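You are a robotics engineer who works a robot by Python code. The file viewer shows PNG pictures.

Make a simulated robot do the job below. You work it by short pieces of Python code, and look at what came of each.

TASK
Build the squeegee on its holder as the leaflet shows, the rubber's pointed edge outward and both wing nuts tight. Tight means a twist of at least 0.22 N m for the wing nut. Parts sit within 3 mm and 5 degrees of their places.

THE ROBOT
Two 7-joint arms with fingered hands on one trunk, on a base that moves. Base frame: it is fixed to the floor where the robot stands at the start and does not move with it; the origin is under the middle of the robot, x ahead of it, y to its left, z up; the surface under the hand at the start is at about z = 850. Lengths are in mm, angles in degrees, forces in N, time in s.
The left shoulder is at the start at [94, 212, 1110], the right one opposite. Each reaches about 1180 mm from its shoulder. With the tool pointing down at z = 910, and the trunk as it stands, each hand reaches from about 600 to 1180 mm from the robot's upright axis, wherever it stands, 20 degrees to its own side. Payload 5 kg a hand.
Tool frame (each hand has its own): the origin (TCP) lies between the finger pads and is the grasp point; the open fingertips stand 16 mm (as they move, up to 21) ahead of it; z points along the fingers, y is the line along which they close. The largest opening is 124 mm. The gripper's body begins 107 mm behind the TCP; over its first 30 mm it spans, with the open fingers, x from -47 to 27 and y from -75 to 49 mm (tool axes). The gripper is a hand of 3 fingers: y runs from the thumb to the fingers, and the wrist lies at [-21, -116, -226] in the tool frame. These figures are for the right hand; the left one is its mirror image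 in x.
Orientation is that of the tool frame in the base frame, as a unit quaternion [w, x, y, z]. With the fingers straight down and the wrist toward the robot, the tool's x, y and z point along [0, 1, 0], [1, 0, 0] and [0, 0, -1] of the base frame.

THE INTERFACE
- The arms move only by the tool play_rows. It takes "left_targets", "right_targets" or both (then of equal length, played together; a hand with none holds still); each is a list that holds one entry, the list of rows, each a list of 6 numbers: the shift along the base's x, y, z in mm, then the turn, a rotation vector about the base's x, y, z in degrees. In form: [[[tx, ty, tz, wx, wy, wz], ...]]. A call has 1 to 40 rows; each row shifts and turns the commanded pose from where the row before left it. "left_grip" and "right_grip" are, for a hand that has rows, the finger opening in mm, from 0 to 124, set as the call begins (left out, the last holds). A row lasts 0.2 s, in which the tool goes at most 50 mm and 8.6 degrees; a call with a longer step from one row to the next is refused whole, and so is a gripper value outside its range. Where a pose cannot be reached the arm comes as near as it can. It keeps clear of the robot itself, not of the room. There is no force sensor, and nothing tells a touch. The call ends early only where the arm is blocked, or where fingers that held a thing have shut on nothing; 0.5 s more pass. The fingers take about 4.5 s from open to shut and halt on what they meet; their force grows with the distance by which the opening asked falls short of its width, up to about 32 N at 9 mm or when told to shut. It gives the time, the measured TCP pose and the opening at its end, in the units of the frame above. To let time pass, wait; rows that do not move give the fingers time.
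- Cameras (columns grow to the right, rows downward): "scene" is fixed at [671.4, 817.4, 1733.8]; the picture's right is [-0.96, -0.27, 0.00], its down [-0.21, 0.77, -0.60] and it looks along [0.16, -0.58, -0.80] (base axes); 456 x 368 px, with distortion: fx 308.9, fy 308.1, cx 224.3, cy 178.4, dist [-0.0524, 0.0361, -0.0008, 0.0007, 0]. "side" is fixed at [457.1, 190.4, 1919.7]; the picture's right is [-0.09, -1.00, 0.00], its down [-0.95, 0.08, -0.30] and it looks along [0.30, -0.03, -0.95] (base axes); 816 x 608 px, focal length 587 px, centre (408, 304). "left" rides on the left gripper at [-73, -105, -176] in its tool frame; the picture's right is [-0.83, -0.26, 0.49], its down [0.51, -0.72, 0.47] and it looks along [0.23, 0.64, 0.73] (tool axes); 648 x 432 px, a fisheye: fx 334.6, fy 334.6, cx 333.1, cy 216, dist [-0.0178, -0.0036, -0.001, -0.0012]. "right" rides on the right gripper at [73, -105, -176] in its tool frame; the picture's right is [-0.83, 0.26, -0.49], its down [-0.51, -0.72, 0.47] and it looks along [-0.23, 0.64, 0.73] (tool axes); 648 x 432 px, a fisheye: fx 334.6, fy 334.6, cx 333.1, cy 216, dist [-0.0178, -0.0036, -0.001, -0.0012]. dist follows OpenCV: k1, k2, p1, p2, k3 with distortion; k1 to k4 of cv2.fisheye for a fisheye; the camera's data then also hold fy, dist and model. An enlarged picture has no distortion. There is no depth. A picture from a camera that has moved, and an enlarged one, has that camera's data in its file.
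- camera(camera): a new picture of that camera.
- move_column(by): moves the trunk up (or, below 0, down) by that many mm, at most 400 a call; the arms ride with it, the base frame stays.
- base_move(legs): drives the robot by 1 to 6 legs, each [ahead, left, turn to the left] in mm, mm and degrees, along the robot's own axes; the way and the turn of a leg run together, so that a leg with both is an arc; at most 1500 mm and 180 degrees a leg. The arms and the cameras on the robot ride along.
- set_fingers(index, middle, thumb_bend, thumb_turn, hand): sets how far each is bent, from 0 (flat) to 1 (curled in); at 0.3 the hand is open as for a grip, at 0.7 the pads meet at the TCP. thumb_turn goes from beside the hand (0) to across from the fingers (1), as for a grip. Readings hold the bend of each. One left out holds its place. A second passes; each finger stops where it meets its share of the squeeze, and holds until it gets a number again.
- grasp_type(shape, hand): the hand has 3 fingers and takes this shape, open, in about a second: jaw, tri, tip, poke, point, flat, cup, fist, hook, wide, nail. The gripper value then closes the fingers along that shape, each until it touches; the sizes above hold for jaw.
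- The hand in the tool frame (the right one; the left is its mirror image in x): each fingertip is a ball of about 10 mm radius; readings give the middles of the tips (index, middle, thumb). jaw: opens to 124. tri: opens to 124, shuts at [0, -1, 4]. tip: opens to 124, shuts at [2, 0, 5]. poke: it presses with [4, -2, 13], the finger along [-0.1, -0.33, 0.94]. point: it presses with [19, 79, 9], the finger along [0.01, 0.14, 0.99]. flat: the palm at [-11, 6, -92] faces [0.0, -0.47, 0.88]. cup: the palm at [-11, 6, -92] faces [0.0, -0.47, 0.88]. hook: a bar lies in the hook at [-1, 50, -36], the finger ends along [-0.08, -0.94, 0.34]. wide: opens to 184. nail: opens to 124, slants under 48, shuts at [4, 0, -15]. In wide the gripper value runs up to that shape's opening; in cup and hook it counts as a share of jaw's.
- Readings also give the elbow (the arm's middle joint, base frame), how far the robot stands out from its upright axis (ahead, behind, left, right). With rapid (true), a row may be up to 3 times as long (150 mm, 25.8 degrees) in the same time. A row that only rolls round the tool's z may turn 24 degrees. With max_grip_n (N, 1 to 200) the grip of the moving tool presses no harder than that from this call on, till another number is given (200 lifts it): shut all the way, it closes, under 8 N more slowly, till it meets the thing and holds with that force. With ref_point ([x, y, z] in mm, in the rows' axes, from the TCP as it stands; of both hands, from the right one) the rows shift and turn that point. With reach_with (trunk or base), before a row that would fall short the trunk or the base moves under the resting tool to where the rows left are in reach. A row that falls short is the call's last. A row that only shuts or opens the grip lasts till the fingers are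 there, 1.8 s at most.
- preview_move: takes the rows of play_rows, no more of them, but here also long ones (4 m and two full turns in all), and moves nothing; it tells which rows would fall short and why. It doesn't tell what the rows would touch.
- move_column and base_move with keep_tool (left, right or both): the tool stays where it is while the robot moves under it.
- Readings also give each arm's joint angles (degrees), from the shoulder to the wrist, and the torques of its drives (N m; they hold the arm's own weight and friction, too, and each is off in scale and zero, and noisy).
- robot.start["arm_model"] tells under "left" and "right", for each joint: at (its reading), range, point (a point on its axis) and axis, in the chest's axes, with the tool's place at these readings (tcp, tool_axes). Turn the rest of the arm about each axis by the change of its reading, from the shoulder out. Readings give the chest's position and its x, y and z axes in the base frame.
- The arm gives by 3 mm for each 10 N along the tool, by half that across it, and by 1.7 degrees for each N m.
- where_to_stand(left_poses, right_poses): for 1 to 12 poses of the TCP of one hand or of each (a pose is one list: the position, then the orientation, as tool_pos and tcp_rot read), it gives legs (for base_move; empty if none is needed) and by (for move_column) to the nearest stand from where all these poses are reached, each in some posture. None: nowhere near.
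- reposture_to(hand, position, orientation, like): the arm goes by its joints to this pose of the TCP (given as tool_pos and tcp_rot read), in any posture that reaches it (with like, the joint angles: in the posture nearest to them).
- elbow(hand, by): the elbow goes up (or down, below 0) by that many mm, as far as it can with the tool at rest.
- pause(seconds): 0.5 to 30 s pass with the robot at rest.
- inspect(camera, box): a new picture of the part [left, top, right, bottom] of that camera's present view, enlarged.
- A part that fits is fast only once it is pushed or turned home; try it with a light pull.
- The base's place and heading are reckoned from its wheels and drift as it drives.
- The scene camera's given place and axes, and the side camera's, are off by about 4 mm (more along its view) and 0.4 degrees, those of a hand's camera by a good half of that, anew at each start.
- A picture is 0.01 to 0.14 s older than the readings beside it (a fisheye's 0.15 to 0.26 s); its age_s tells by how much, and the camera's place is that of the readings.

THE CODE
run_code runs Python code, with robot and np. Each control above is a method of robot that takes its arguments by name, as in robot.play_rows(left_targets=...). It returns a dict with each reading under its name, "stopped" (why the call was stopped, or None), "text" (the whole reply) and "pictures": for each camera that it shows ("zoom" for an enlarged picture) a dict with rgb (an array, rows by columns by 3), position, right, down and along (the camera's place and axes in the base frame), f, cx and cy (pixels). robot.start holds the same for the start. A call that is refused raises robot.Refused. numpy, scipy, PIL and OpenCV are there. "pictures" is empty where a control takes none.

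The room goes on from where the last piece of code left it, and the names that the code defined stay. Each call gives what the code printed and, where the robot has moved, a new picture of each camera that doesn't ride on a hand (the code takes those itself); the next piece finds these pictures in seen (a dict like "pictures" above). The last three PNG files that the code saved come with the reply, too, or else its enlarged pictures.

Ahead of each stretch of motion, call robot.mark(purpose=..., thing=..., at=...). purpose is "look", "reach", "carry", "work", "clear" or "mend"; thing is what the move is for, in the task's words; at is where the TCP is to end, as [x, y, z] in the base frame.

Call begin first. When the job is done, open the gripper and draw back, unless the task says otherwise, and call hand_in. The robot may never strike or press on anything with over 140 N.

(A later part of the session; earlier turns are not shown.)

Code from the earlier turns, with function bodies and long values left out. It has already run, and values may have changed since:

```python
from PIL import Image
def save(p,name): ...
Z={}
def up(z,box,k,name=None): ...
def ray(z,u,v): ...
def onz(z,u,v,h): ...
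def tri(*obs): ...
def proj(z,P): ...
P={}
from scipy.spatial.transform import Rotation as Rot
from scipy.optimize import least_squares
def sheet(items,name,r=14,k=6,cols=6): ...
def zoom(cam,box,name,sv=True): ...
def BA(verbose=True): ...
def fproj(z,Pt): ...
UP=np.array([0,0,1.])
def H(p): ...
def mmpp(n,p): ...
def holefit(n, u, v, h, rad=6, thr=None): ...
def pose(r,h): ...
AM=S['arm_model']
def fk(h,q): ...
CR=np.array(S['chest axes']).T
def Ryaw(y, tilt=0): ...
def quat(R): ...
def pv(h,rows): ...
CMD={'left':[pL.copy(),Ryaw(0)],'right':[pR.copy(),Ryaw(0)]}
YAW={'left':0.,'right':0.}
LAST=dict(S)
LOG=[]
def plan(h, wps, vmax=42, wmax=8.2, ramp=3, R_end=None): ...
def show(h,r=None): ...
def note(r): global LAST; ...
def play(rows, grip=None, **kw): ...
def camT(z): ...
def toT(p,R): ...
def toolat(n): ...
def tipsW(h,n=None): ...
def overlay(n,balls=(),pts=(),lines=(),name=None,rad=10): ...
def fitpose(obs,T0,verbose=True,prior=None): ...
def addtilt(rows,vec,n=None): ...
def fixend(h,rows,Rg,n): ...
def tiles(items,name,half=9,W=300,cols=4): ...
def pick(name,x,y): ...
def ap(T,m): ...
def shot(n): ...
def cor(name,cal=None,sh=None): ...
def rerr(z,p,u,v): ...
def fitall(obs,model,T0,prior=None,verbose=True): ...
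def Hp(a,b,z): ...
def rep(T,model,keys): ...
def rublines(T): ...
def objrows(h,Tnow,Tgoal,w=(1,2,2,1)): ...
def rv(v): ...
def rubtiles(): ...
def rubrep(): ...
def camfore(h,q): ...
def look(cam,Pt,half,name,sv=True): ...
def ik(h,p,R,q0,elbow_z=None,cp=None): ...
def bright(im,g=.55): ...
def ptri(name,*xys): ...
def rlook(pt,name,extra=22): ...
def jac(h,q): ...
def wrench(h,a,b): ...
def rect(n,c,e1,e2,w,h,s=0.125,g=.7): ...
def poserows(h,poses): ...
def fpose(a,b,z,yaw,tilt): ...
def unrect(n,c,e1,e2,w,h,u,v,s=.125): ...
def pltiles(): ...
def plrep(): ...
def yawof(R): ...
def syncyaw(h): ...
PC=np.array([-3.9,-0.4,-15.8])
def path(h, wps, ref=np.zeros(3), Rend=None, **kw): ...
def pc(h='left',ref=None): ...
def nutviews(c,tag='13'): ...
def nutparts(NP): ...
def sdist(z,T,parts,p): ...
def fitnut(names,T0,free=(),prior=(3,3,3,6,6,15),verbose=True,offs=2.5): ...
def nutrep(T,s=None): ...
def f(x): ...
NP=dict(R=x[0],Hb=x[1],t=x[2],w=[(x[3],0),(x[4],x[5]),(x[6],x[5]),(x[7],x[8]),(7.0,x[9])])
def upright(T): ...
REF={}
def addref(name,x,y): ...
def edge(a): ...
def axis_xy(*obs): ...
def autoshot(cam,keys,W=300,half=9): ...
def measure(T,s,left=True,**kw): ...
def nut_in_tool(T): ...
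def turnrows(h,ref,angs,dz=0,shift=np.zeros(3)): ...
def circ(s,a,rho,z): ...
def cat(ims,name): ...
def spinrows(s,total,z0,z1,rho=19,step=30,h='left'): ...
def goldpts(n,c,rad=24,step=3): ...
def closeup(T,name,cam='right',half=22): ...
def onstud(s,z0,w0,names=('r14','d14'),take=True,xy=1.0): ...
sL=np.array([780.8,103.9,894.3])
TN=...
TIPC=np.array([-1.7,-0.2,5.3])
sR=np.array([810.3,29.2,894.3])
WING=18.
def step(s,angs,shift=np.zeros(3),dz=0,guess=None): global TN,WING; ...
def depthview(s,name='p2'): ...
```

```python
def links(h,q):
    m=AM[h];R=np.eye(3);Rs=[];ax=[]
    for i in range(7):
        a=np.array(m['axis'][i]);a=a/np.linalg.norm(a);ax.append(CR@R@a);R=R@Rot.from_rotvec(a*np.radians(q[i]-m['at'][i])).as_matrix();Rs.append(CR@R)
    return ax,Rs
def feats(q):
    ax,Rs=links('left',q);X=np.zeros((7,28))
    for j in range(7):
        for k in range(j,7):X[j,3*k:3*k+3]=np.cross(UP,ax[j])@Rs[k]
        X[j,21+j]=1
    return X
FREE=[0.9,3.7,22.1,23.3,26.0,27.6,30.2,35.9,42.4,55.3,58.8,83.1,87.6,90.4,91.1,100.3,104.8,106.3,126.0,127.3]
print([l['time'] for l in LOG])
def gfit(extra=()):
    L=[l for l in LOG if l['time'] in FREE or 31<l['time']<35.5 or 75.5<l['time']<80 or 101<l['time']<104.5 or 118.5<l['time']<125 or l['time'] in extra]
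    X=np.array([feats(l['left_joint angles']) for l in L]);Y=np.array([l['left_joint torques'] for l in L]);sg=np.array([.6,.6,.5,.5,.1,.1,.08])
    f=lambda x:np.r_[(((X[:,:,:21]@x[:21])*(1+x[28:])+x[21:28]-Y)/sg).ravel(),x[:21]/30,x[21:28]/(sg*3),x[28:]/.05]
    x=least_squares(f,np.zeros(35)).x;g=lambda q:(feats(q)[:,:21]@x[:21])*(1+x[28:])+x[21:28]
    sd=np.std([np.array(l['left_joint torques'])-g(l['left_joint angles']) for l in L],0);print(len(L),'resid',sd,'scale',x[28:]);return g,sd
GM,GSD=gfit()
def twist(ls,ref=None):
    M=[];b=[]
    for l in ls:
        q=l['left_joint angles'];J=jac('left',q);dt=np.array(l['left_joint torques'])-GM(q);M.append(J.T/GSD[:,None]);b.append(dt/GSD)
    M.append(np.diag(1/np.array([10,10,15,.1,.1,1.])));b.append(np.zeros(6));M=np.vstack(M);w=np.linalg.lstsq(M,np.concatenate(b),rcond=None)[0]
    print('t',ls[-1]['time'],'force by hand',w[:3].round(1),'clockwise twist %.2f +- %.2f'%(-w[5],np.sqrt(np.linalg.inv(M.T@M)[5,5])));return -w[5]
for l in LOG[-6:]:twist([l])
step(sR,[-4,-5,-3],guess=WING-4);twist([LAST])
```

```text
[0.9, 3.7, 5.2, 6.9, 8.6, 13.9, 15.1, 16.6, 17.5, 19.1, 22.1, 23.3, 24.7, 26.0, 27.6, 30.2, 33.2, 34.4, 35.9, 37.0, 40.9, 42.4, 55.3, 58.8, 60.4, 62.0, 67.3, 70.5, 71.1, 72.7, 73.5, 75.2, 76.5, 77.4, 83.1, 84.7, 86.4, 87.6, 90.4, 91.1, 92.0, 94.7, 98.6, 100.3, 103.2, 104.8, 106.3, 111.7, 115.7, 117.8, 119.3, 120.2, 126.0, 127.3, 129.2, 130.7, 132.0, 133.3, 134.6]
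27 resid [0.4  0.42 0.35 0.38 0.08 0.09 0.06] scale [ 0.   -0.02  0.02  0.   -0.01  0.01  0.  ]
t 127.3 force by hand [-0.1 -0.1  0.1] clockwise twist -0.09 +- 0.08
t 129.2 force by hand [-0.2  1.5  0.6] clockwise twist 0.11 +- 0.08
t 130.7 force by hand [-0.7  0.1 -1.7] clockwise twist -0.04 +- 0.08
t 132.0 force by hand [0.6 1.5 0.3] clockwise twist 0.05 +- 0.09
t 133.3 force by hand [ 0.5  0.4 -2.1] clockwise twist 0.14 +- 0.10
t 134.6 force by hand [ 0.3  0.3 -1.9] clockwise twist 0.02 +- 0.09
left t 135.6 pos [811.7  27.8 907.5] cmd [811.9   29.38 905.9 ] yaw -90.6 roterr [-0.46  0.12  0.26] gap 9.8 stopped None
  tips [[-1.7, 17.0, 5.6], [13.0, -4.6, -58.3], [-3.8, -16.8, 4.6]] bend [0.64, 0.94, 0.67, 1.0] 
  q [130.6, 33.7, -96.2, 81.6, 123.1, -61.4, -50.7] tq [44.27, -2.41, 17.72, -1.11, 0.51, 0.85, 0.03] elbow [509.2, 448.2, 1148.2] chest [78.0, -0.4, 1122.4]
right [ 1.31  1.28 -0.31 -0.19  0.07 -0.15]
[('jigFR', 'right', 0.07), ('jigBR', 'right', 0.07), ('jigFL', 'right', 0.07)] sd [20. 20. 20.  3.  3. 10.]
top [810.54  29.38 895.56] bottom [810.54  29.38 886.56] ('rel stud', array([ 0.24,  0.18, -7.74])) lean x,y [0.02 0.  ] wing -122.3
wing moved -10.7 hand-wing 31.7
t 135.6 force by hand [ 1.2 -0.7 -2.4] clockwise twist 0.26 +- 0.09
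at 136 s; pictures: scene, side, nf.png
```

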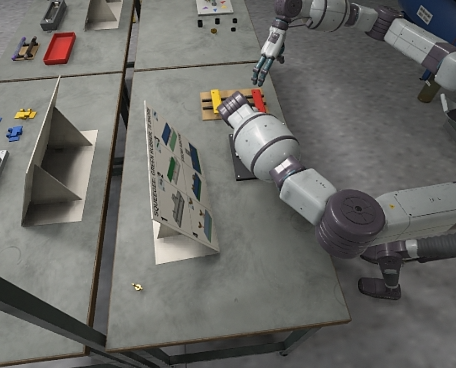

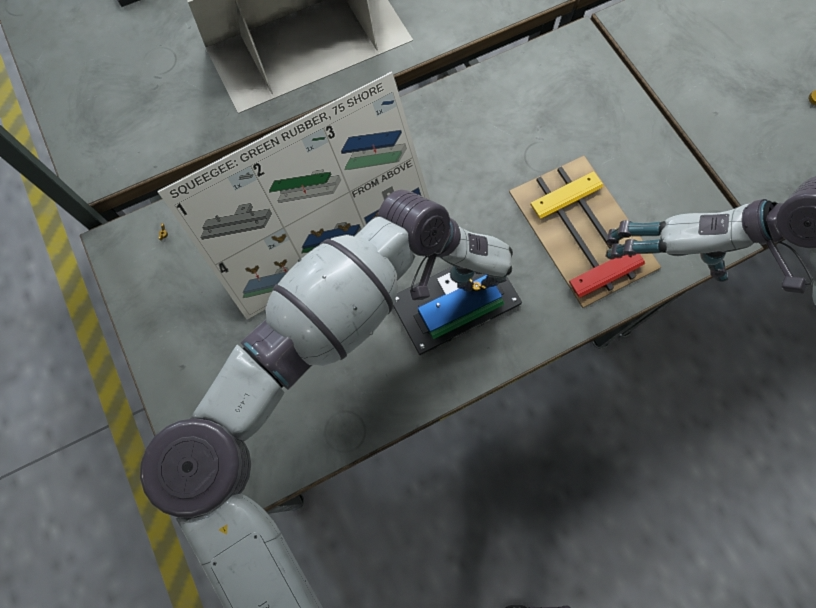

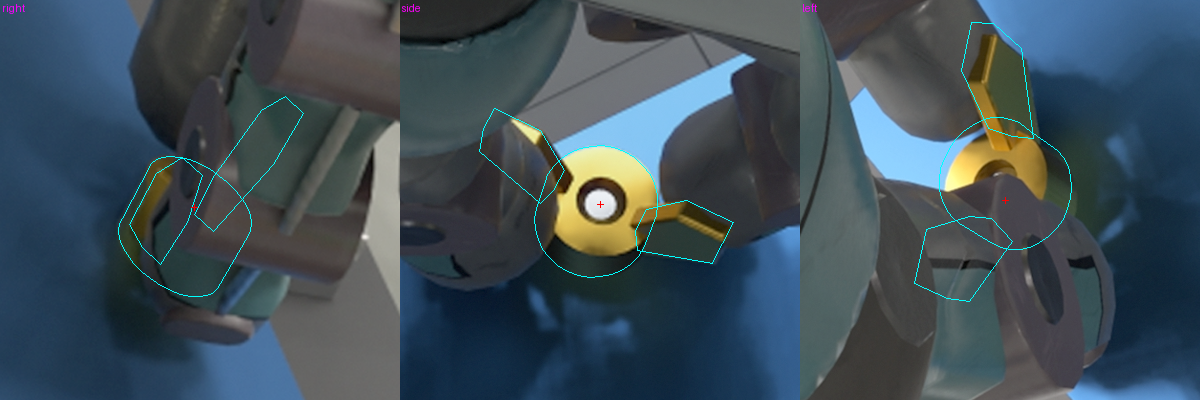

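```python
def step(s,angs,shift=np.zeros(3),dz=0,guess=None,grip=None,names=('r14','d14')):
    global WING,TN
    r=play({'left':turnrows('left',TIPC,angs,dz,np.array(shift,float))},grip=None if grip is None else {'left':grip});syncyaw('left');show('left')
    TN=onstud(s,895.6,guess if guess is not None else YAW['left']-35,names,xy=.5)
    w=np.degrees(np.arctan2(TN[1,0],TN[0,0]));w+=180*round((YAW['left']-40-w)/180);print('wing moved',round(w-WING,1),'hand-wing',round(YAW['left']-w,1));WING=w
    return twist([LAST])
step(sR,[-3,-4,-4,-2],shift=(0,1.2,0),guess=WING-11,grip=9.5)
cat([bright(overlay(n),.75) for n in('d14','l14')],'p1')
```

```text
left t 136.9 pos [811.6  29.3 906.6] cmd [811.81  30.21 905.9 ] yaw -103.6 roterr [0.   0.   0.27] gap 12.6 stopped None
  tips [[-1.9, 19.3, 5.6], [13.0, -4.6, -58.3], [-6.3, -17.5, 4.1]] bend [0.62, 0.94, 0.66, 0.99] 
  q [128.9, 30.8, -93.9, 76.2, 126.5, -70.5, -64.2] tq [44.72, -0.24, 16.23, 0.06, 1.11, -0.72, 0.39] elbow [525.1, 424.7, 1136.9] chest [77.3, -0.3, 1122.3]
right [ 1.01  1.32 -0.28 -0.2   0.07 -0.17]
[('jigFR', 'right', 0.06), ('jigBR', 'right', 0.07), ('jigFL', 'right', 0.07)] sd [20. 20. 20.  3.  3. 10.]
top [811.63  31.13 907.3 ] bottom [811.64  31.13 898.3 ] ('rel stud', array([1.34, 1.93, 4.  ])) lean x,y [-0.05 -0.03] wing -136.8
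wing moved -14.5 hand-wing 33.2
t 136.9 force by hand [-3.9  2.6 -1.7] clockwise twist 0.06 +- 0.08
at 137 s; pictures: scene, side, nf.png, p1.png
```

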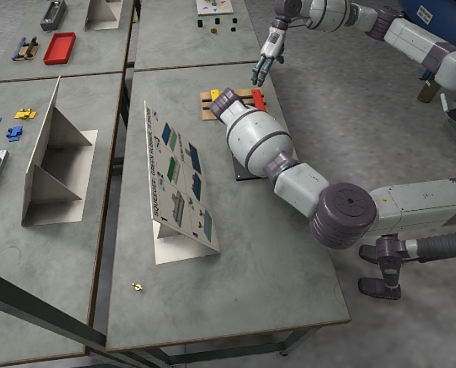

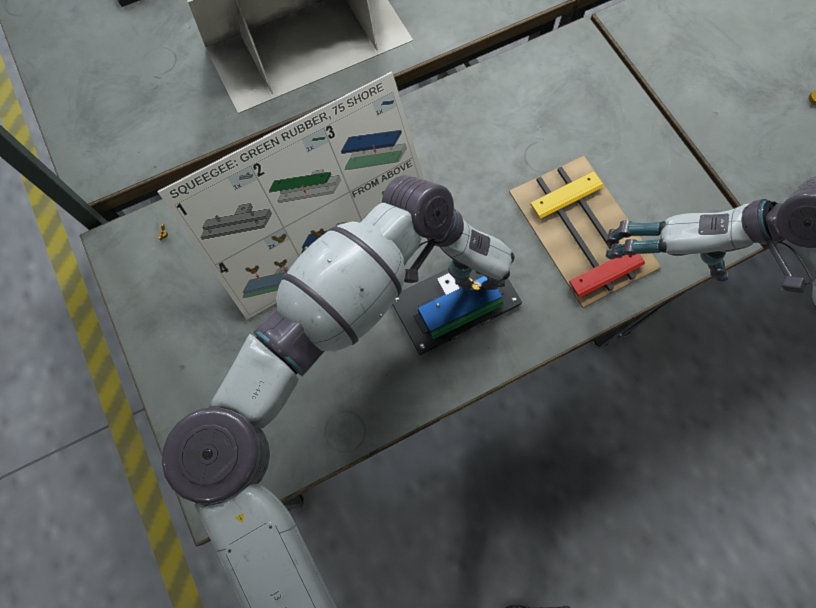

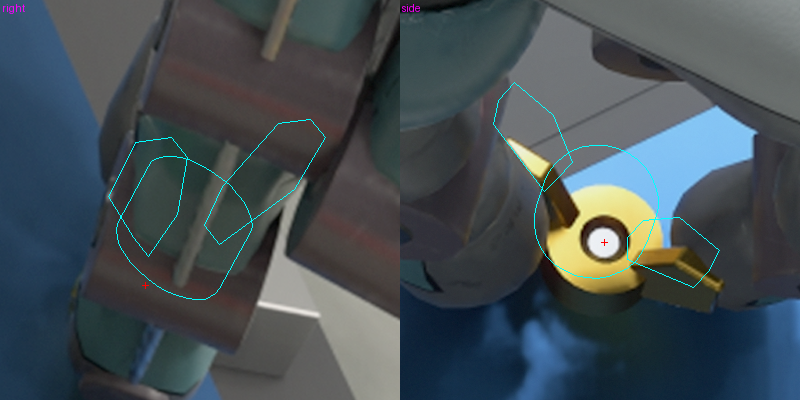

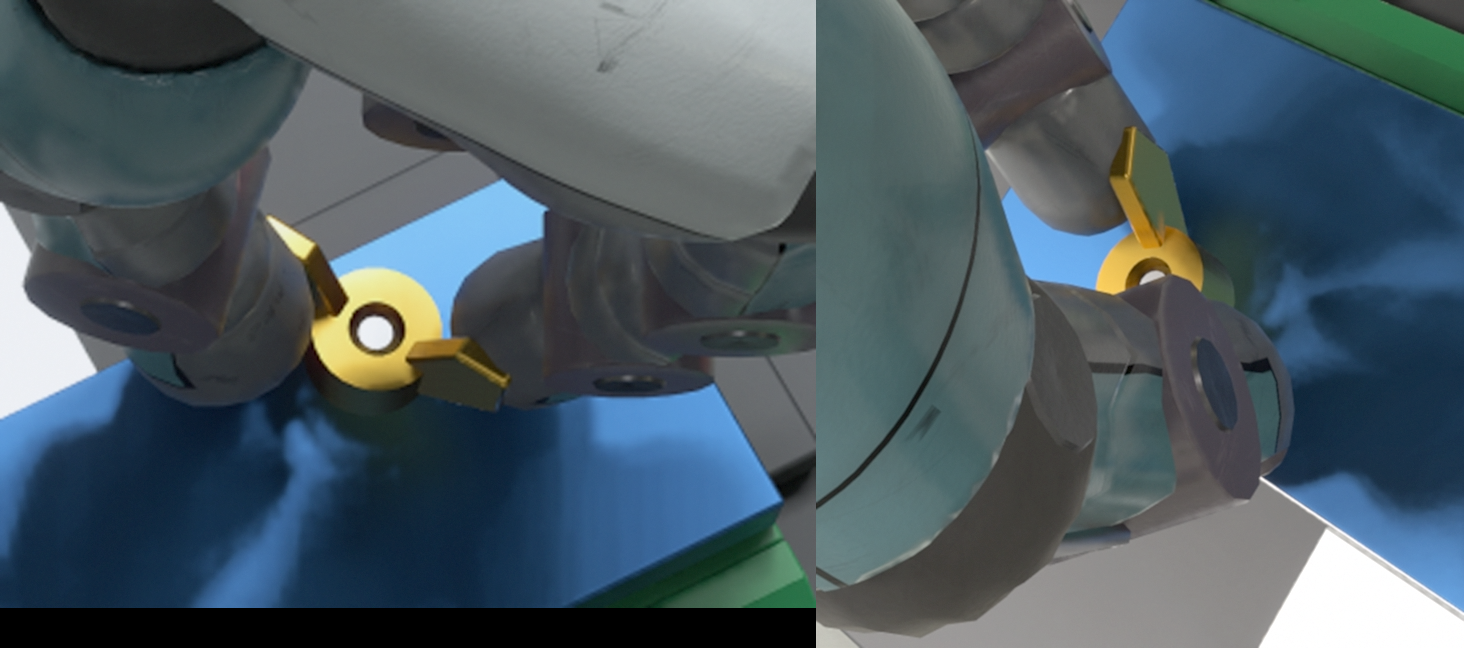

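```python
def wingangle(s,w0,z=895.55):
    c=np.r_[s[:2],z];look('side',c,40,'d14',0);look('left',c,38,'l14',0);autoshot('right',['jigFR','jigBR','jigFL']);look('right',c,38,'r14',0);look('scene',c,40,'s14',0)
    T=fitnut(['d14','r14','s14'],toT(c,rv(UP*w0)),prior=(.3,.3,.1,.1,.1,20),verbose=False);nutrep(T,s);return T
def step(s,angs,shift=np.zeros(3),dz=0,guess=None,grip=None,**kw):
    global WING,TN
    r=play({'left':turnrows('left',TIPC,angs,dz,np.array(shift,float))},grip=None if grip is None else {'left':grip},**kw);syncyaw('left');show('left')
    TN=wingangle(s,guess if guess is not None else WING+0.7*sum(angs))
    w=np.degrees(np.arctan2(TN[1,0],TN[0,0]));w+=180*round((YAW['left']-30-w)/180);print('wing',round(w,1),'moved',round(w-WING,1),'hand-wing',round(YAW['left']-w,1));WING=w
    cat([bright(overlay(n),.75) for n in('d14','r14')],'p1')
    return twist([LAST])
TN=wingangle(sR,-131);WING=np.degrees(np.arctan2(TN[1,0],TN[0,0]))
step(sR,[-2,-3,-3,-3,-2],shift=CMD['left'][1]@[2.2,0.3,0],dz=-.4,grip=3,max_grip_n=18)
```

```text
right [ 1.03  1.38 -0.3  -0.2   0.07 -0.16]
[('jigFR', 'right', 0.06), ('jigBR', 'right', 0.07), ('jigFL', 'right', 0.07)] sd [20. 20. 20.  3.  3. 10.]
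top [812.05  28.94 895.51] bottom [812.04  28.94 886.51] ('rel stud', array([ 1.74, -0.26, -7.79])) lean x,y [ 0.02 -0.02] wing -139.6
left t 138.3 pos [812.9  27.7 906.2] cmd [813.7   29.05 905.5 ] yaw -116.6 roterr [-0.2   0.16  0.47] gap 11.1 stopped None
  tips [[-3.1, 15.6, 5.3], [11.9, -3.7, -70.1], [-7.1, -11.3, 3.2]] bend [0.66, 1.0, 0.67, 0.99] 
  q [127.2, 27.0, -91.4, 69.8, 128.0, -80.4, -76.4] tq [48.63, 0.19, 17.07, -1.93, 0.33, 0.09, -0.01] elbow [537.0, 398.4, 1129.0] chest [76.8, -0.3, 1122.4]
right [ 1.01  1.1  -0.28 -0.2   0.07 -0.17]
[('jigFR', 'right', 0.07), ('jigBR', 'right', 0.07), ('jigFL', 'right', 0.07)] sd [20. 20. 20.  3.  3. 10.]
top [810.06  29.31 895.54] bottom [810.06  29.31 886.54] ('rel stud', array([-0.24,  0.11, -7.76])) lean x,y [-0.01  0.  ] wing -147.4
wing -147.4 moved -7.8 hand-wing 30.8
t 138.3 force by hand [2.5 2.4 0.1] clockwise twist 0.31 +- 0.08
at 138 s; pictures: scene, side, nf.png, p1.png
```

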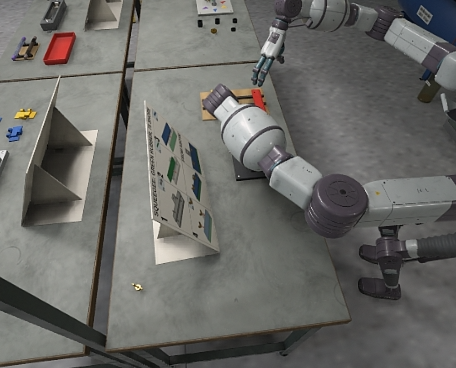

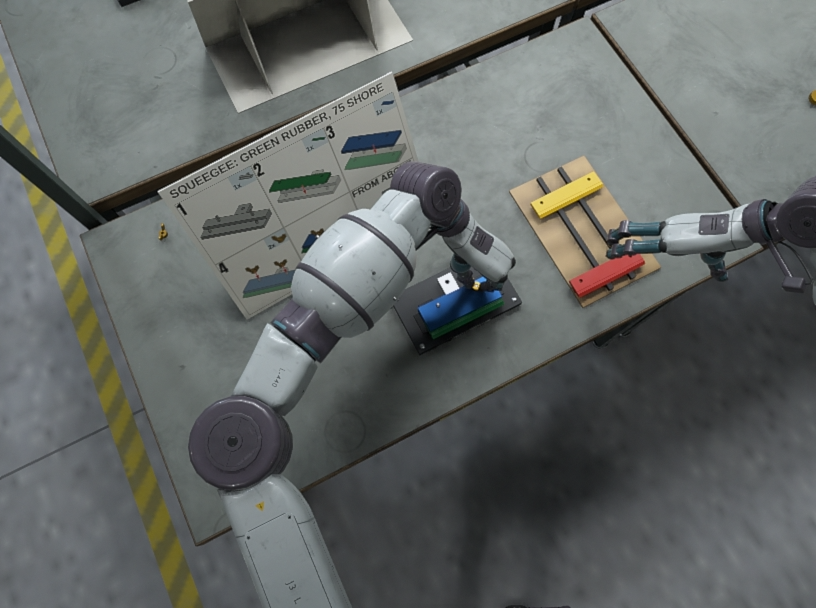

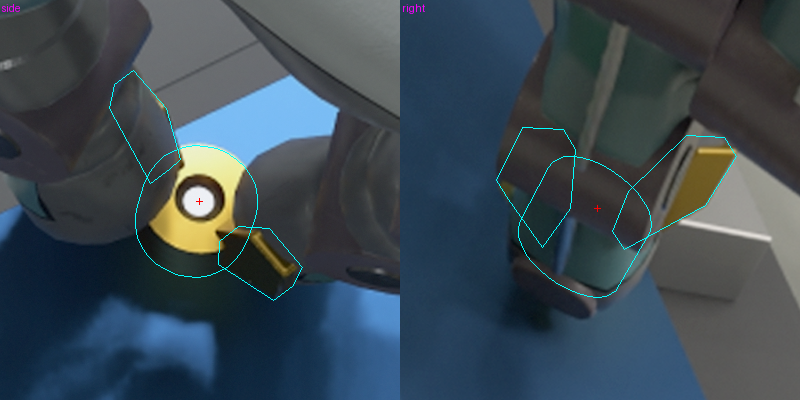

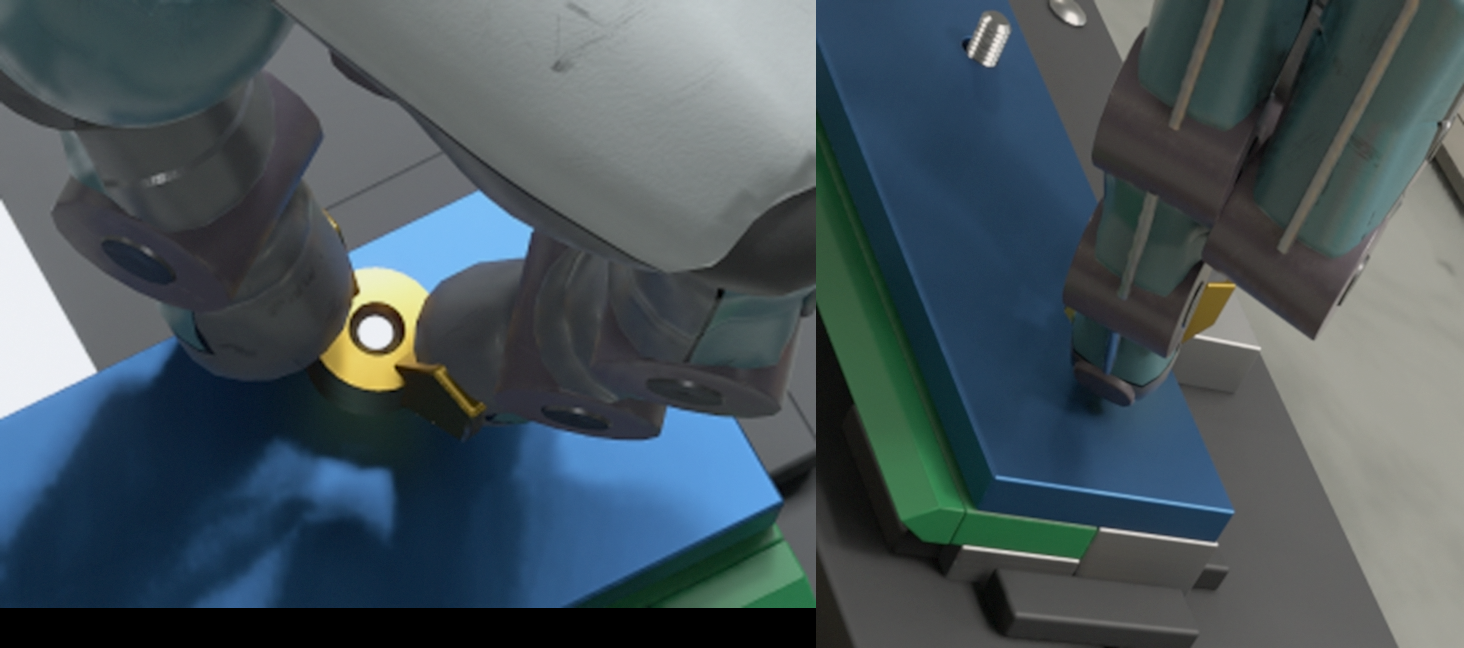

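```python
tw=step(sR,[-3,-4,-4,-2],shift=(-.5,-.5,0))
if tw<.5 and not LAST['stopped']: step(sR,[-3,-4,-4,-2],shift=CMD['left'][1]@[.7,0,0])
```

```text
left t 139.6 pos [814.2  28.1 907.4] cmd [812.95  28.25 905.5 ] yaw -129.6 roterr [-0.25  0.33  0.45] gap 10.4 stopped None
  tips [[-0.9, 17.1, 5.5], [12.1, -3.9, -65.2], [-7.7, -13.9, 3.4]] bend [0.64, 0.97, 0.67, 0.99] 
  q [127.3, 23.3, -91.4, 64.3, 129.4, -89.3, -88.1] tq [47.72, 0.13, 14.35, -0.14, 0.53, -1.25, 0.28] elbow [548.7, 366.9, 1126.0] chest [77.4, -1.0, 1121.9]
right [ 1.07  1.47 -0.26 -0.2   0.07 -0.16]
[('jigFR', 'right', 0.05), ('jigBR', 'right', 0.06), ('jigFL', 'right', 0.06)] sd [20. 20. 20.  3.  3. 10.]
top [810.19  29.32 895.5 ] bottom [810.19  29.32 886.5 ] ('rel stud', array([-0.11,  0.12, -7.8 ])) lean x,y [-0.    0.01] wing -153.3
wing -153.3 moved -5.9 hand-wing 23.7
t 139.6 force by hand [-2.4  3.6 -1.6] clockwise twist 0.27 +- 0.08
left t 140.9 pos [814.9  24.4 907.2] cmd [813.18  27.57 905.5 ] yaw -142.6 roterr [-0.46 -0.16  0.65] gap 8.8 stopped None
  tips [[-1.6, 16.1, 6.5], [11.9, -3.0, -69.8], [-10.2, -12.1, 3.1]] bend [0.64, 1.0, 0.68, 0.98] 
  q [127.2, 19.7, -91.2, 59.7, 128.7, -97.3, -99.4] tq [49.52, 1.16, 13.73, -0.62, 0.51, -1.65, 0.2] elbow [554.6, 338.1, 1126.3] chest [77.5, -1.1, 1121.9]
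right [ 1.44  1.23 -0.05 -0.13  0.06 -0.13]
[('jigFR', 'right', 0.05), ('jigBR', 'right', 0.04), ('jigFL', 'right', 0.05)] sd [20. 20. 20.  3.  3. 10.]
top [810.26  29.7  895.71] bottom [810.26  29.7  886.71] ('rel stud', array([-0.04,  0.5 , -7.59])) lean x,y [-0.02 -0.  ] wing -168.0
wing -168.0 moved -14.7 hand-wing 25.4
t 140.9 force by hand [-2.   4.7 -0.1] clockwise twist 0.41 +- 0.08
at 141 s; pictures: scene, side, nf.png, p1.png
```

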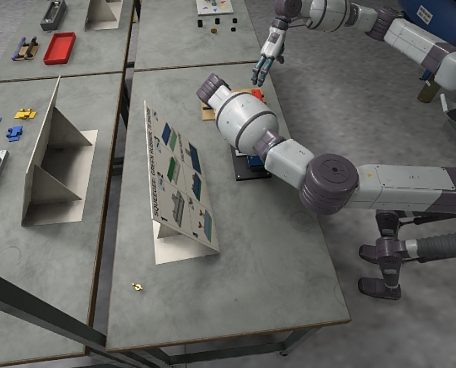

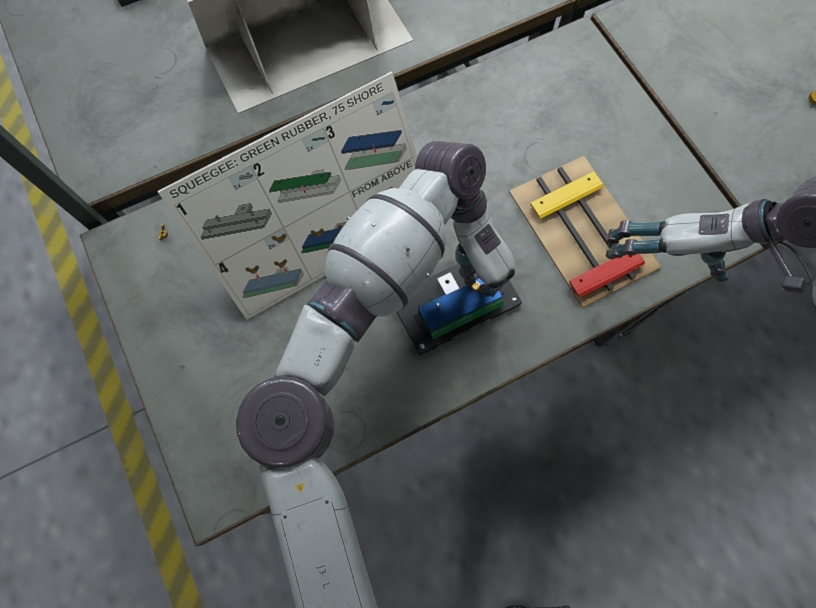

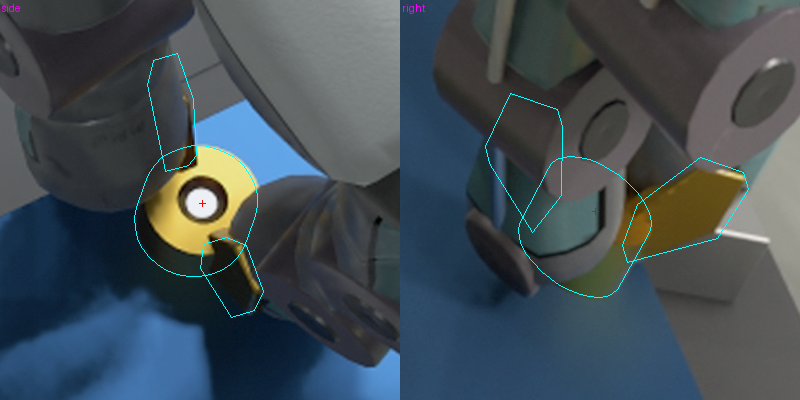

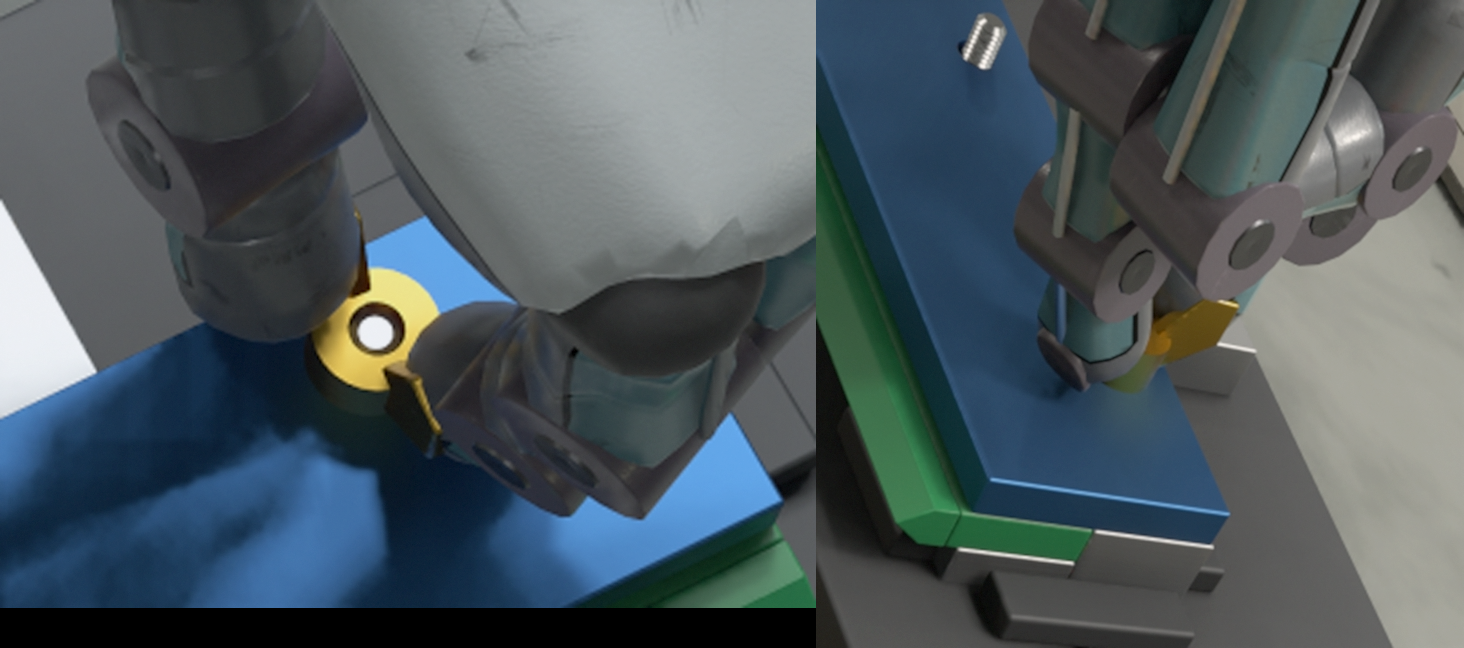

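```python
robot.mark(purpose='clear',thing='wing nut',at=[float(sR[0]),float(sR[1]),940.])
rows=turnrows('left',TIPC,[5,6,4],shift=np.array([-1.5,0,0]))+[[0,0,z,0,0,1.5] for z in(2,6,10,10,6)]
r=play({'left':rows},grip={'left':26},max_grip_n=30);syncyaw('left');show('left');twist([LAST])
TN1=wingangle(sR,-168)
zoom('side',[0,120,200,270],'post');zoom('scene',[0,250,160,368],'s_post')
N2=P['n2'].copy()
for y in(-98,-75,-60,-50,-30,-8):
    R=Ryaw(y,-2.3);p=N2+UP*2.4-R@PC
    print(y,robot.where_to_stand(left_poses=[[*map(float,p),*quat(R)]])['text'])
```

```text
left t 142.9 pos [811.4  28.5 939.4] cmd [812.03  27.85 939.5 ] yaw -120.1 roterr [ 0.11 -0.03 -0.28] gap 26.4 stopped None
  tips [[-1.8, 23.1, 4.8], [12.5, -3.6, -56.5], [0.3, -24.3, 3.9]] bend [0.6, 0.93, 0.61, 1.0] 
  q [129.7, 25.9, -91.2, 68.3, 129.7, -84.6, -78.9] tq [47.96, -1.35, 17.7, -0.94, 1.23, 0.15, 0.12] elbow [537.1, 388.5, 1146.9] chest [77.1, -0.5, 1122.1]
t 142.9 force by hand [0.2 0.  0.4] clockwise twist 0.21 +- 0.08
right [ 1.56  1.63  0.07 -0.11  0.05 -0.1 ]
[('jigFR', 'right', 0.05), ('jigBR', 'right', 0.02), ('jigFL', 'right', 0.04)] sd [20. 20. 20.  3.  3. 10.]
top [810.24  29.47 895.68] bottom [810.25  29.47 886.68] ('rel stud', array([-0.05,  0.27, -7.62])) lean x,y [-0.01  0.01] wing -161.7
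-98 legs: [[300.0, 150.0, 0.0]]
by: 0.0
-75 legs: [[225.0, 225.0, 0.0]]
by: 0.0
-60 legs: [[225.0, 150.0, 0.0]]
by: 0.0
-50 legs: [[225.0, 150.0, 0.0]]
by: 0.0
-30 legs: [[150.0, 150.0, 0.0]]
by: 0.0
-8 legs: [[150.0, 75.0, 0.0]]
by: 0.0
at 143 s; pictures: scene, side, nf.png, post.png, s_post.png
```

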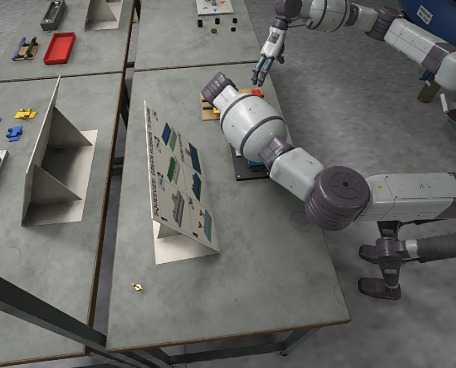

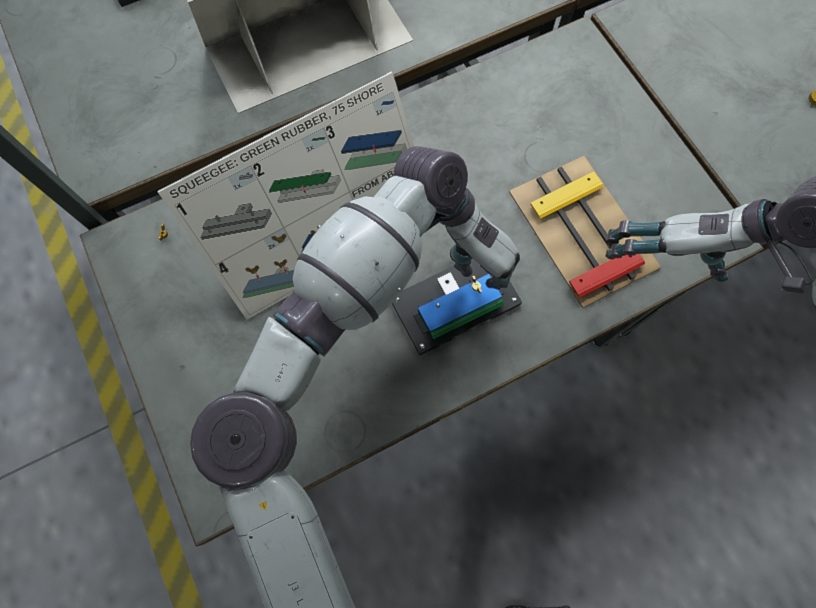

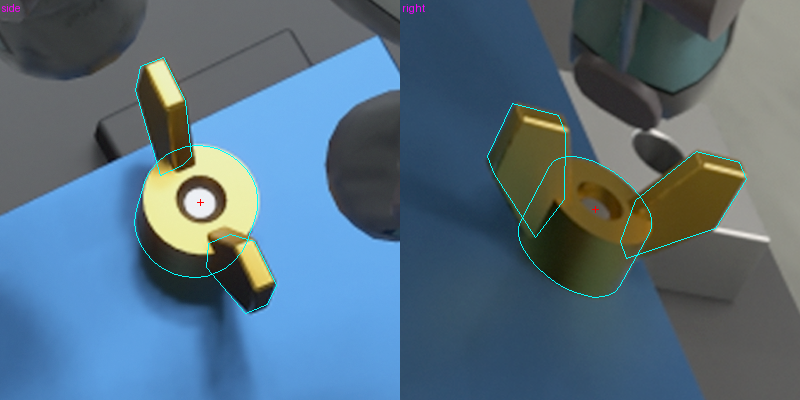

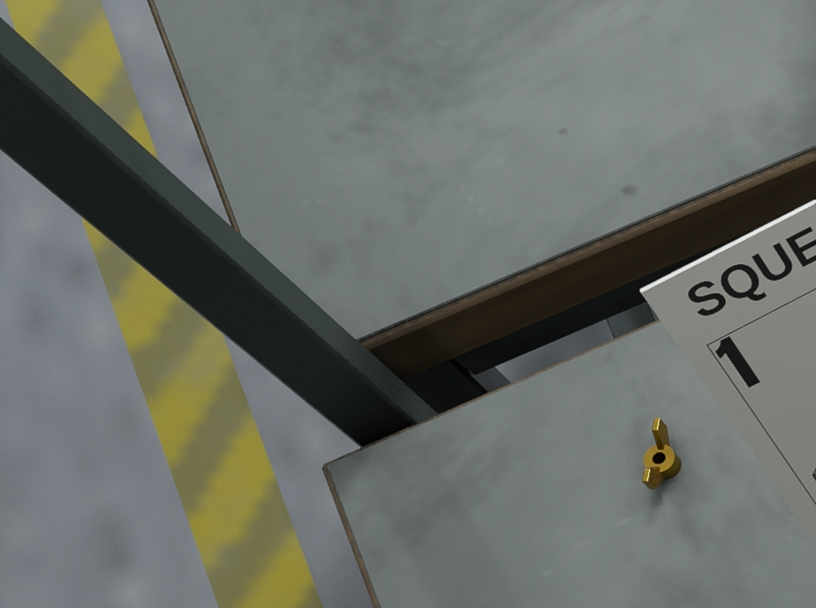

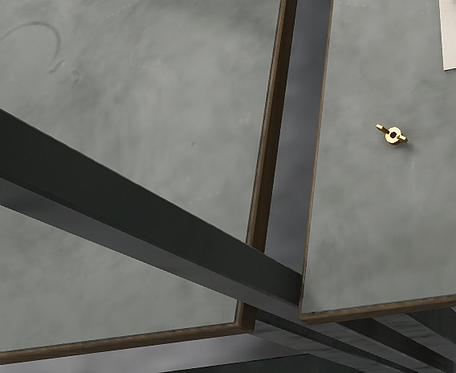

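```python
z=cor('post')
for uv in[(362,445),(415,424),(438,413),(323,466)]:print(H(onz(z,*uv,849.2)))
def vline(*o):
    M=[];b=[]
    for n,u,v in o:
        p,d=ray(cor(n),u,v);e=np.array([-d[1],d[0]]);M.append(e);b.append(e@p[:2])
    return H(np.r_[np.linalg.solve(M,b),0])
print('post front right',vline(('post',415,424),('s_post',302,276)),'front left',vline(('post',362,445),('s_post',299,305)))
cp=np.array(LAST['chest position'])+[110,90,0]
for y in(-55,-50,-45):
    R=Ryaw(y,-2.3);p=N2+UP*2.4-R@PC;w=p+R@[21,-116,-226];print(y,'wrist',H(w),'cam',H(p+R@[-73,-105,-176]))
    for ez in(1100,1180):
        q,e,el=ik('left',p,R,np.array([130,55,-100,45,130,-85,-60.]),ez,cp);print('   ',q,round(e,1),H(el),camfore('left',q))
q=np.array([140,40,-105,110,60,-70,80.])
for y in(90,50,14,-30,-80,-130,-170,-195):
    q,e,el=ik('left',np.r_[sL[:2],890],Ryaw(y),q,None,cp);print(y,q,round(e,1),el)
```

```text
[577.37 465.31 849.2 ]
[550.65 464.4  849.2 ]
[538.68 464.98 849.2 ]
[597.83 463.1  849.2 ]
post front right [557.25 480.04   0.  ] front left [583.13 477.9    0.  ]
-55 wrist [ 574.57  383.8  1066.21] cam [ 541.03  295.04 1016.69]
    [123.39  56.46 -93.8   53.01 128.34 -66.9  -67.52] 0.0 [ 681.22  -44.41 1100.01] (69.6, 81.4)
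    [ 142.06   51.49 -134.55   53.01  158.78  -59.17  -79.23] 0.0 [ 655.61  -36.12 1179.86] (59.5, 89.1)
-50 wrist [ 573.81  372.8  1066.21] cam [ 532.65  287.3  1016.69]
    [123.28  58.2  -93.47  56.51 125.87 -63.06 -61.39] 0.0 [ 693.71  -51.89 1100.01] (62.1, 87.3)
    [ 142.61   53.53 -132.77   56.5   154.51  -54.9   -72.77] 0.0 [ 670.22  -43.85 1179.88] (52.5, 93.4)
-45 wrist [ 572.09  361.91 1066.21] cam [ 523.64  280.31 1016.69]
    [123.18  59.77 -93.2   59.8  122.94 -59.46 -54.93] 0.0 [ 704.78  -58.96 1100.02] (53.7, 92.7)
    [ 143.18   55.31 -131.51   59.79  150.13  -50.84  -65.98] 0.0 [ 682.96  -51.12 1179.89] (44.5, 97.4)
90 [ 145.72   14.7  -113.83  101.56  100.62 -105.44  169.75] 0.0 [ 649.26  390.86 1263.79]
50 [ 149.9    19.6  -116.33  114.72   80.98  -93.59  140.93] 0.0 [ 628.82  431.34 1290.54]
14 [ 152.27   27.79 -118.99  122.98   65.57  -75.85  113.21] 0.0 [ 600.72  496.43 1295.83]
-30 [ 153.29   37.74 -122.24  123.1    64.65  -46.07   68.08] 0.0 [ 562.09  570.03 1281.93]
-80 [133.16  44.01 -99.63 110.58 105.4  -48.68 -18.87] 0.0 [ 569.31  608.18 1157.04]
-130 [124.72  34.46 -89.03  94.25 125.07 -78.92 -73.48] 0.0 [ 618.31  542.33 1109.26]
-170 [ 124.78   25.04  -89.1    85.91  125.3  -102.02 -105.01] 0.0 [ 652.17  471.21 1109.55]
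-195 [ 125.66   20.62  -90.37   85.03  120.4  -112.98 -124.43] 0.0 [ 663.92  436.09 1115.75]
at 143 s; pictures: none, as the robot has not moved
```

```python
print(NP, P.keys(), REF.keys())
for c in ('scene','side','right'):
    z=robot.camera(camera=c)['pictures'][c]; Image.fromarray(np.asarray(z['rgb']).astype(np.uint8)).resize((int(z['rgb'].shape[1]*1.6),int(z['rgb'].shape[0]*1.6))).save('o_'+c+'.png')
```

```text
{'R': np.float64(7.505660683768969), 'Hb': 9.0, 't': np.float64(1.603132600640375), 'w': [(np.float64(5.90219402815193), 0), (np.float64(10.403111042032723), np.float64(9.342802958269274)), (np.float64(17.021864025698058), np.float64(9.342802958269274)), (np.float64(16.72956812474518), np.float64(1.1015464988713517)), (7.0, np.float64(-6.557173465468174))]} dict_keys(['studL_top', 'studR_top', 'pinL_top', 'pinR_top', 'tabhole', 'backL', 'backR', 'stepL', 'stepR', 'frontL', 'frontR', 'gholeL', 'gholeR', 'gbackL', 'gbackR', 'gtipL', 'gtipR', 'n1', 'n2', 'plhole', 'plc1', 'plc2', 'jigFL', 'jigFR', 'jigBL', 'jigBR', 'pc_a', 'pc_b', 'ph2', 'ph1', 'qba', 'qfa', 'qbb', 'qfb', 'sL', 'sR']) dict_keys([('jigFR', 'right'), ('jigBR', 'right'), ('jigFL', 'right'), ('qba', 'right'), ('qfa', 'right')])
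at 143 s; pictures: o_scene.png, o_side.png, o_right.png
```

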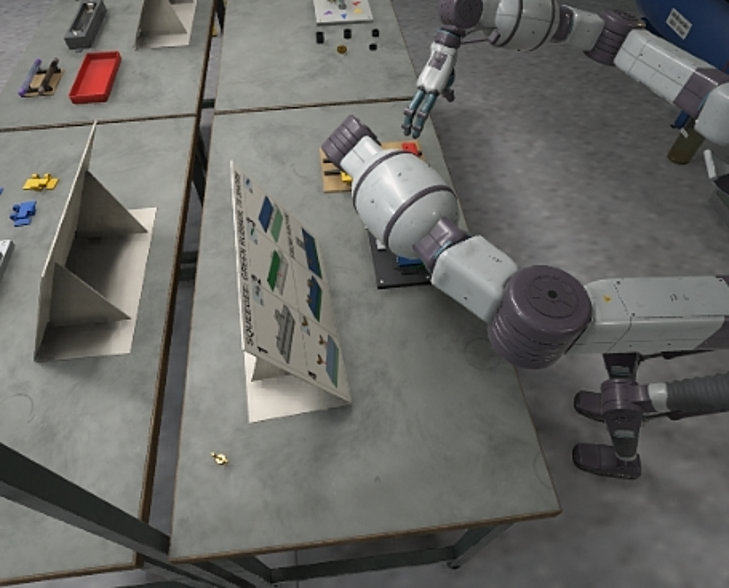

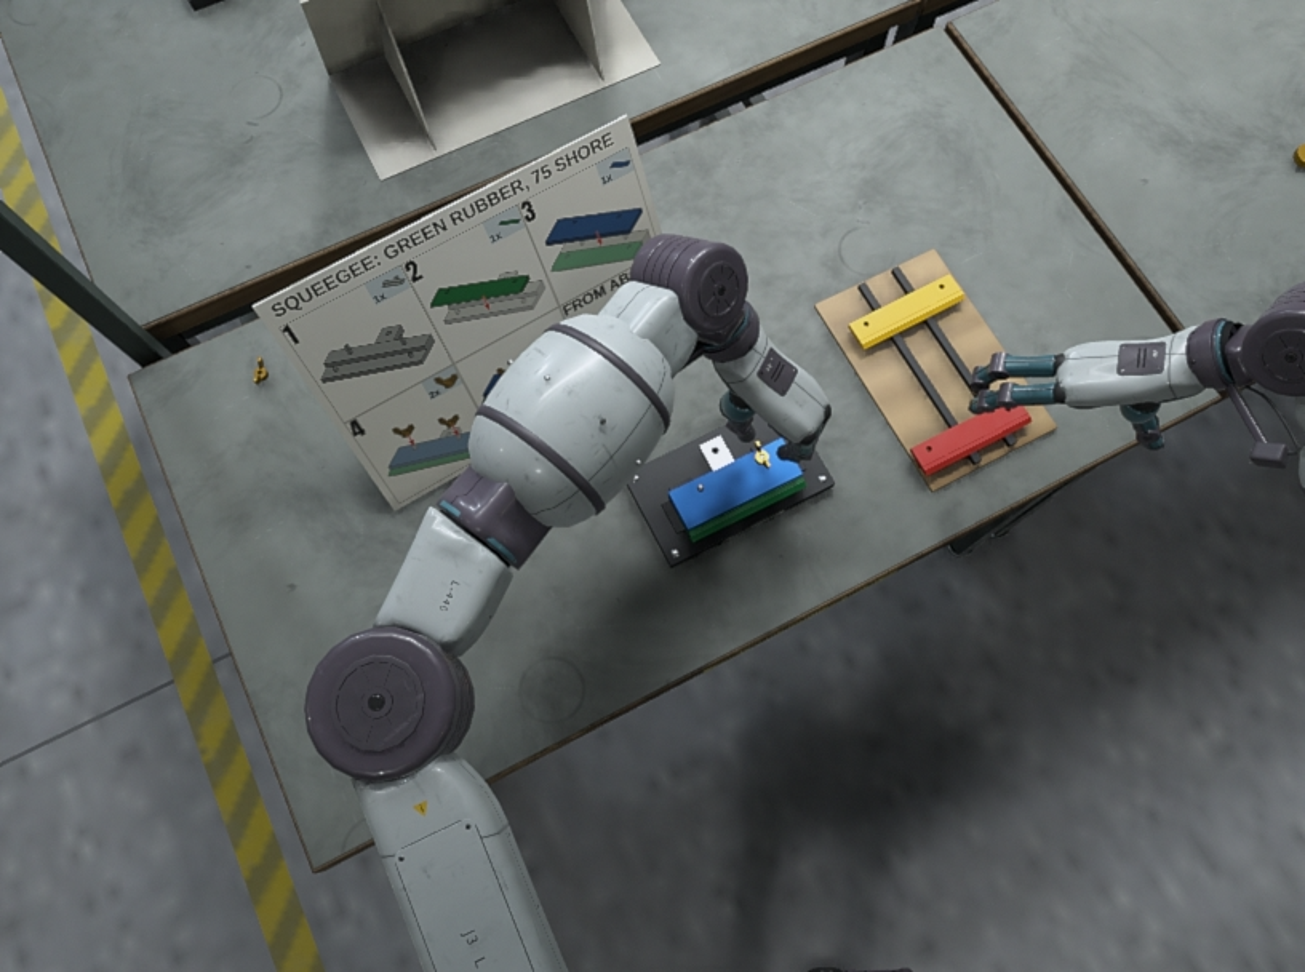

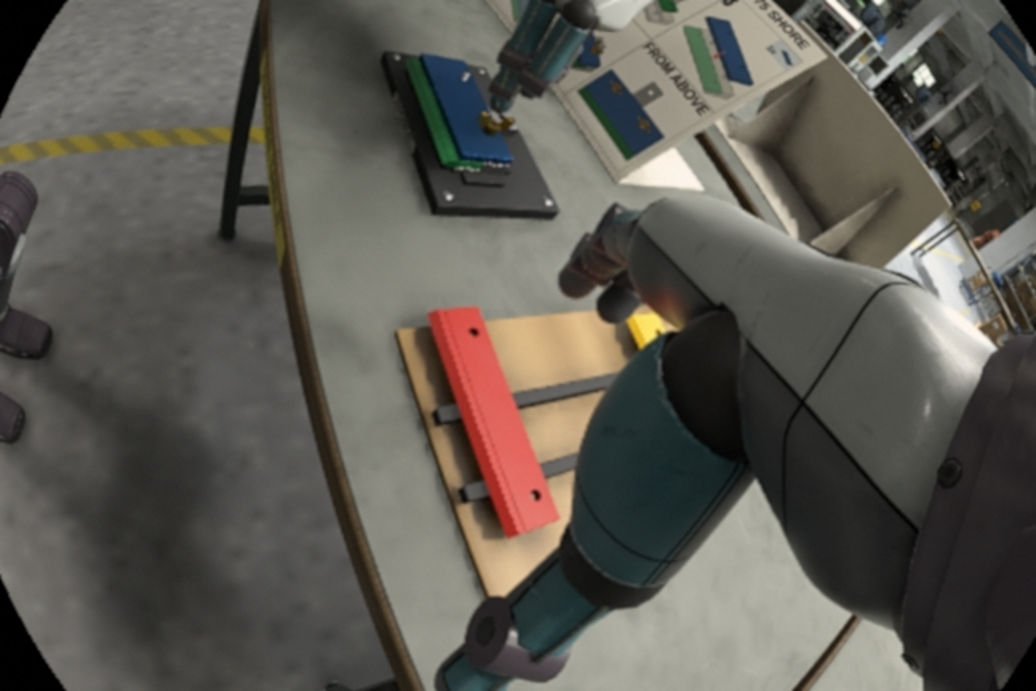

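```python
z=robot.camera(camera='right')['pictures']['right']
for k in ['sL','sR','jigFR','jigBR','jigFL','qba','qfa']:
    print(k,fproj(z,P[k]),fproj(z,P[k]-np.array([110,90,0])))
print(H(N2),H(sL),H(sR),H(CMD['left'][0]))
rows=path('left',[(Hp(150,10,945),-95),(Hp(360,25,935),-62),(Hp(445,100,915),-52)],Rend=Ryaw(-52,-2.3))
print(len(rows));print(np.array(rows).round(1));print(pv('left',rows))
```

```text
sL [293.75  46.82] [213.03  52.07]
sR [310.05  80.06] [222.33  92.92]
jigFR [276.53 130.15] [172.48 160.97]
jigBR [352.14 133.75] [277.93 156.91]
jigFL [241.53  32.81] [161.35  39.85]
qba [323.12 101.79] [236.51 119.61]
qfa [291.92  98.45] [193.13 119.25]
[448.2  387.05 858.42] [ 40.61   0.45 894.3 ] [-39.7   -0.42 894.3 ] [-41.6    0.67 939.5 ]
15
[[ -4.5  12.5   0.8  -0.    0.    1.6]
 [ -9.   25.1   1.4  -0.1   0.    3.3]
 [-13.4  37.7   1.6  -0.1   0.1   5.1]
 [-13.3  37.8   1.   -0.2   0.1   5.3]
 [-13.1  37.8   0.5  -0.2   0.    5.5]
 [-13.   37.9   0.1  -0.2   0.    5.7]
 [-14.8  37.2  -0.6  -0.2   0.    6.2]
 [-15.9  36.7  -1.4  -0.2  -0.    6.6]
 [-14.9  37.1  -2.   -0.2  -0.1   6.7]
 [-11.7  38.2  -2.6  -0.2  -0.1   6.4]
 [ -5.3  39.5  -3.1  -0.2  -0.1   5.5]
 [  4.9  39.3  -4.9  -0.1  -0.1   4.3]
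 [ 13.8  36.8  -7.3  -0.1  -0.1   3.5]
 [ 12.1  23.2  -5.3  -0.   -0.    1.8]
 [  6.6  11.3  -2.7  -0.    0.    0.8]]
every row is in reach
left fingertips at the last pose, as now bent (base frame): [[733.0, 496.0, 912.0], [727.0, 529.0, 972.0], [706.0, 535.0, 911.0]]
at 143 s; pictures: scene, side
```

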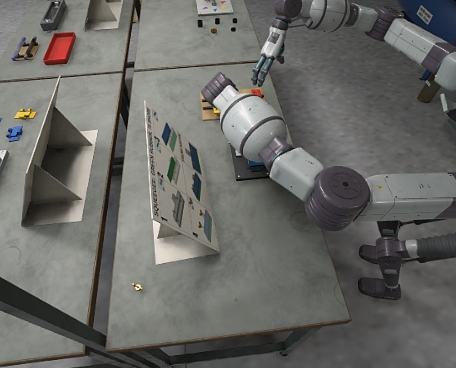

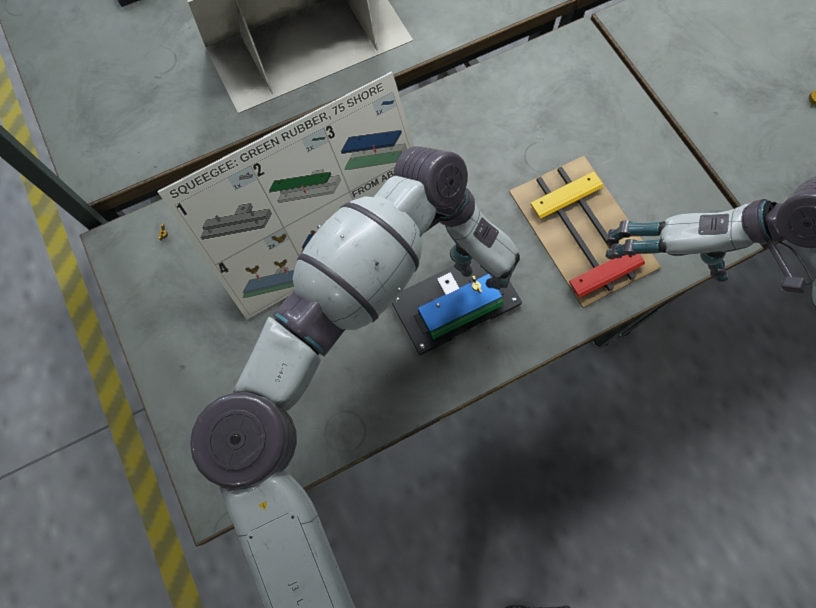

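```python
zoom('scene',[240,190,456,364],'fl')
z=cor('fl');print(Z['fl']['rgb'].shape)
look('side',N2,45,'d14',0);look('scene',N2,42,'s14',0)
T2=fitnut(['d14','s14'],toT(N2,rv(UP*-8)),prior=(3,3,.3,.3,.3,15));nutrep(T2)
```

```text
(373, 456, 3)
d14 217 inl 0.92 off [0. 0.]
s14 187 inl 0.51 off [0. 0.]
sd [0.08 0.05 0.13 0.24 0.26 0.26]
top [984.78 627.25 858.73] bottom [984.78 627.26 849.73]  lean x,y [-0.05 -0.06] wing -7.7
at 143 s; pictures: fl.png, nf.png
```

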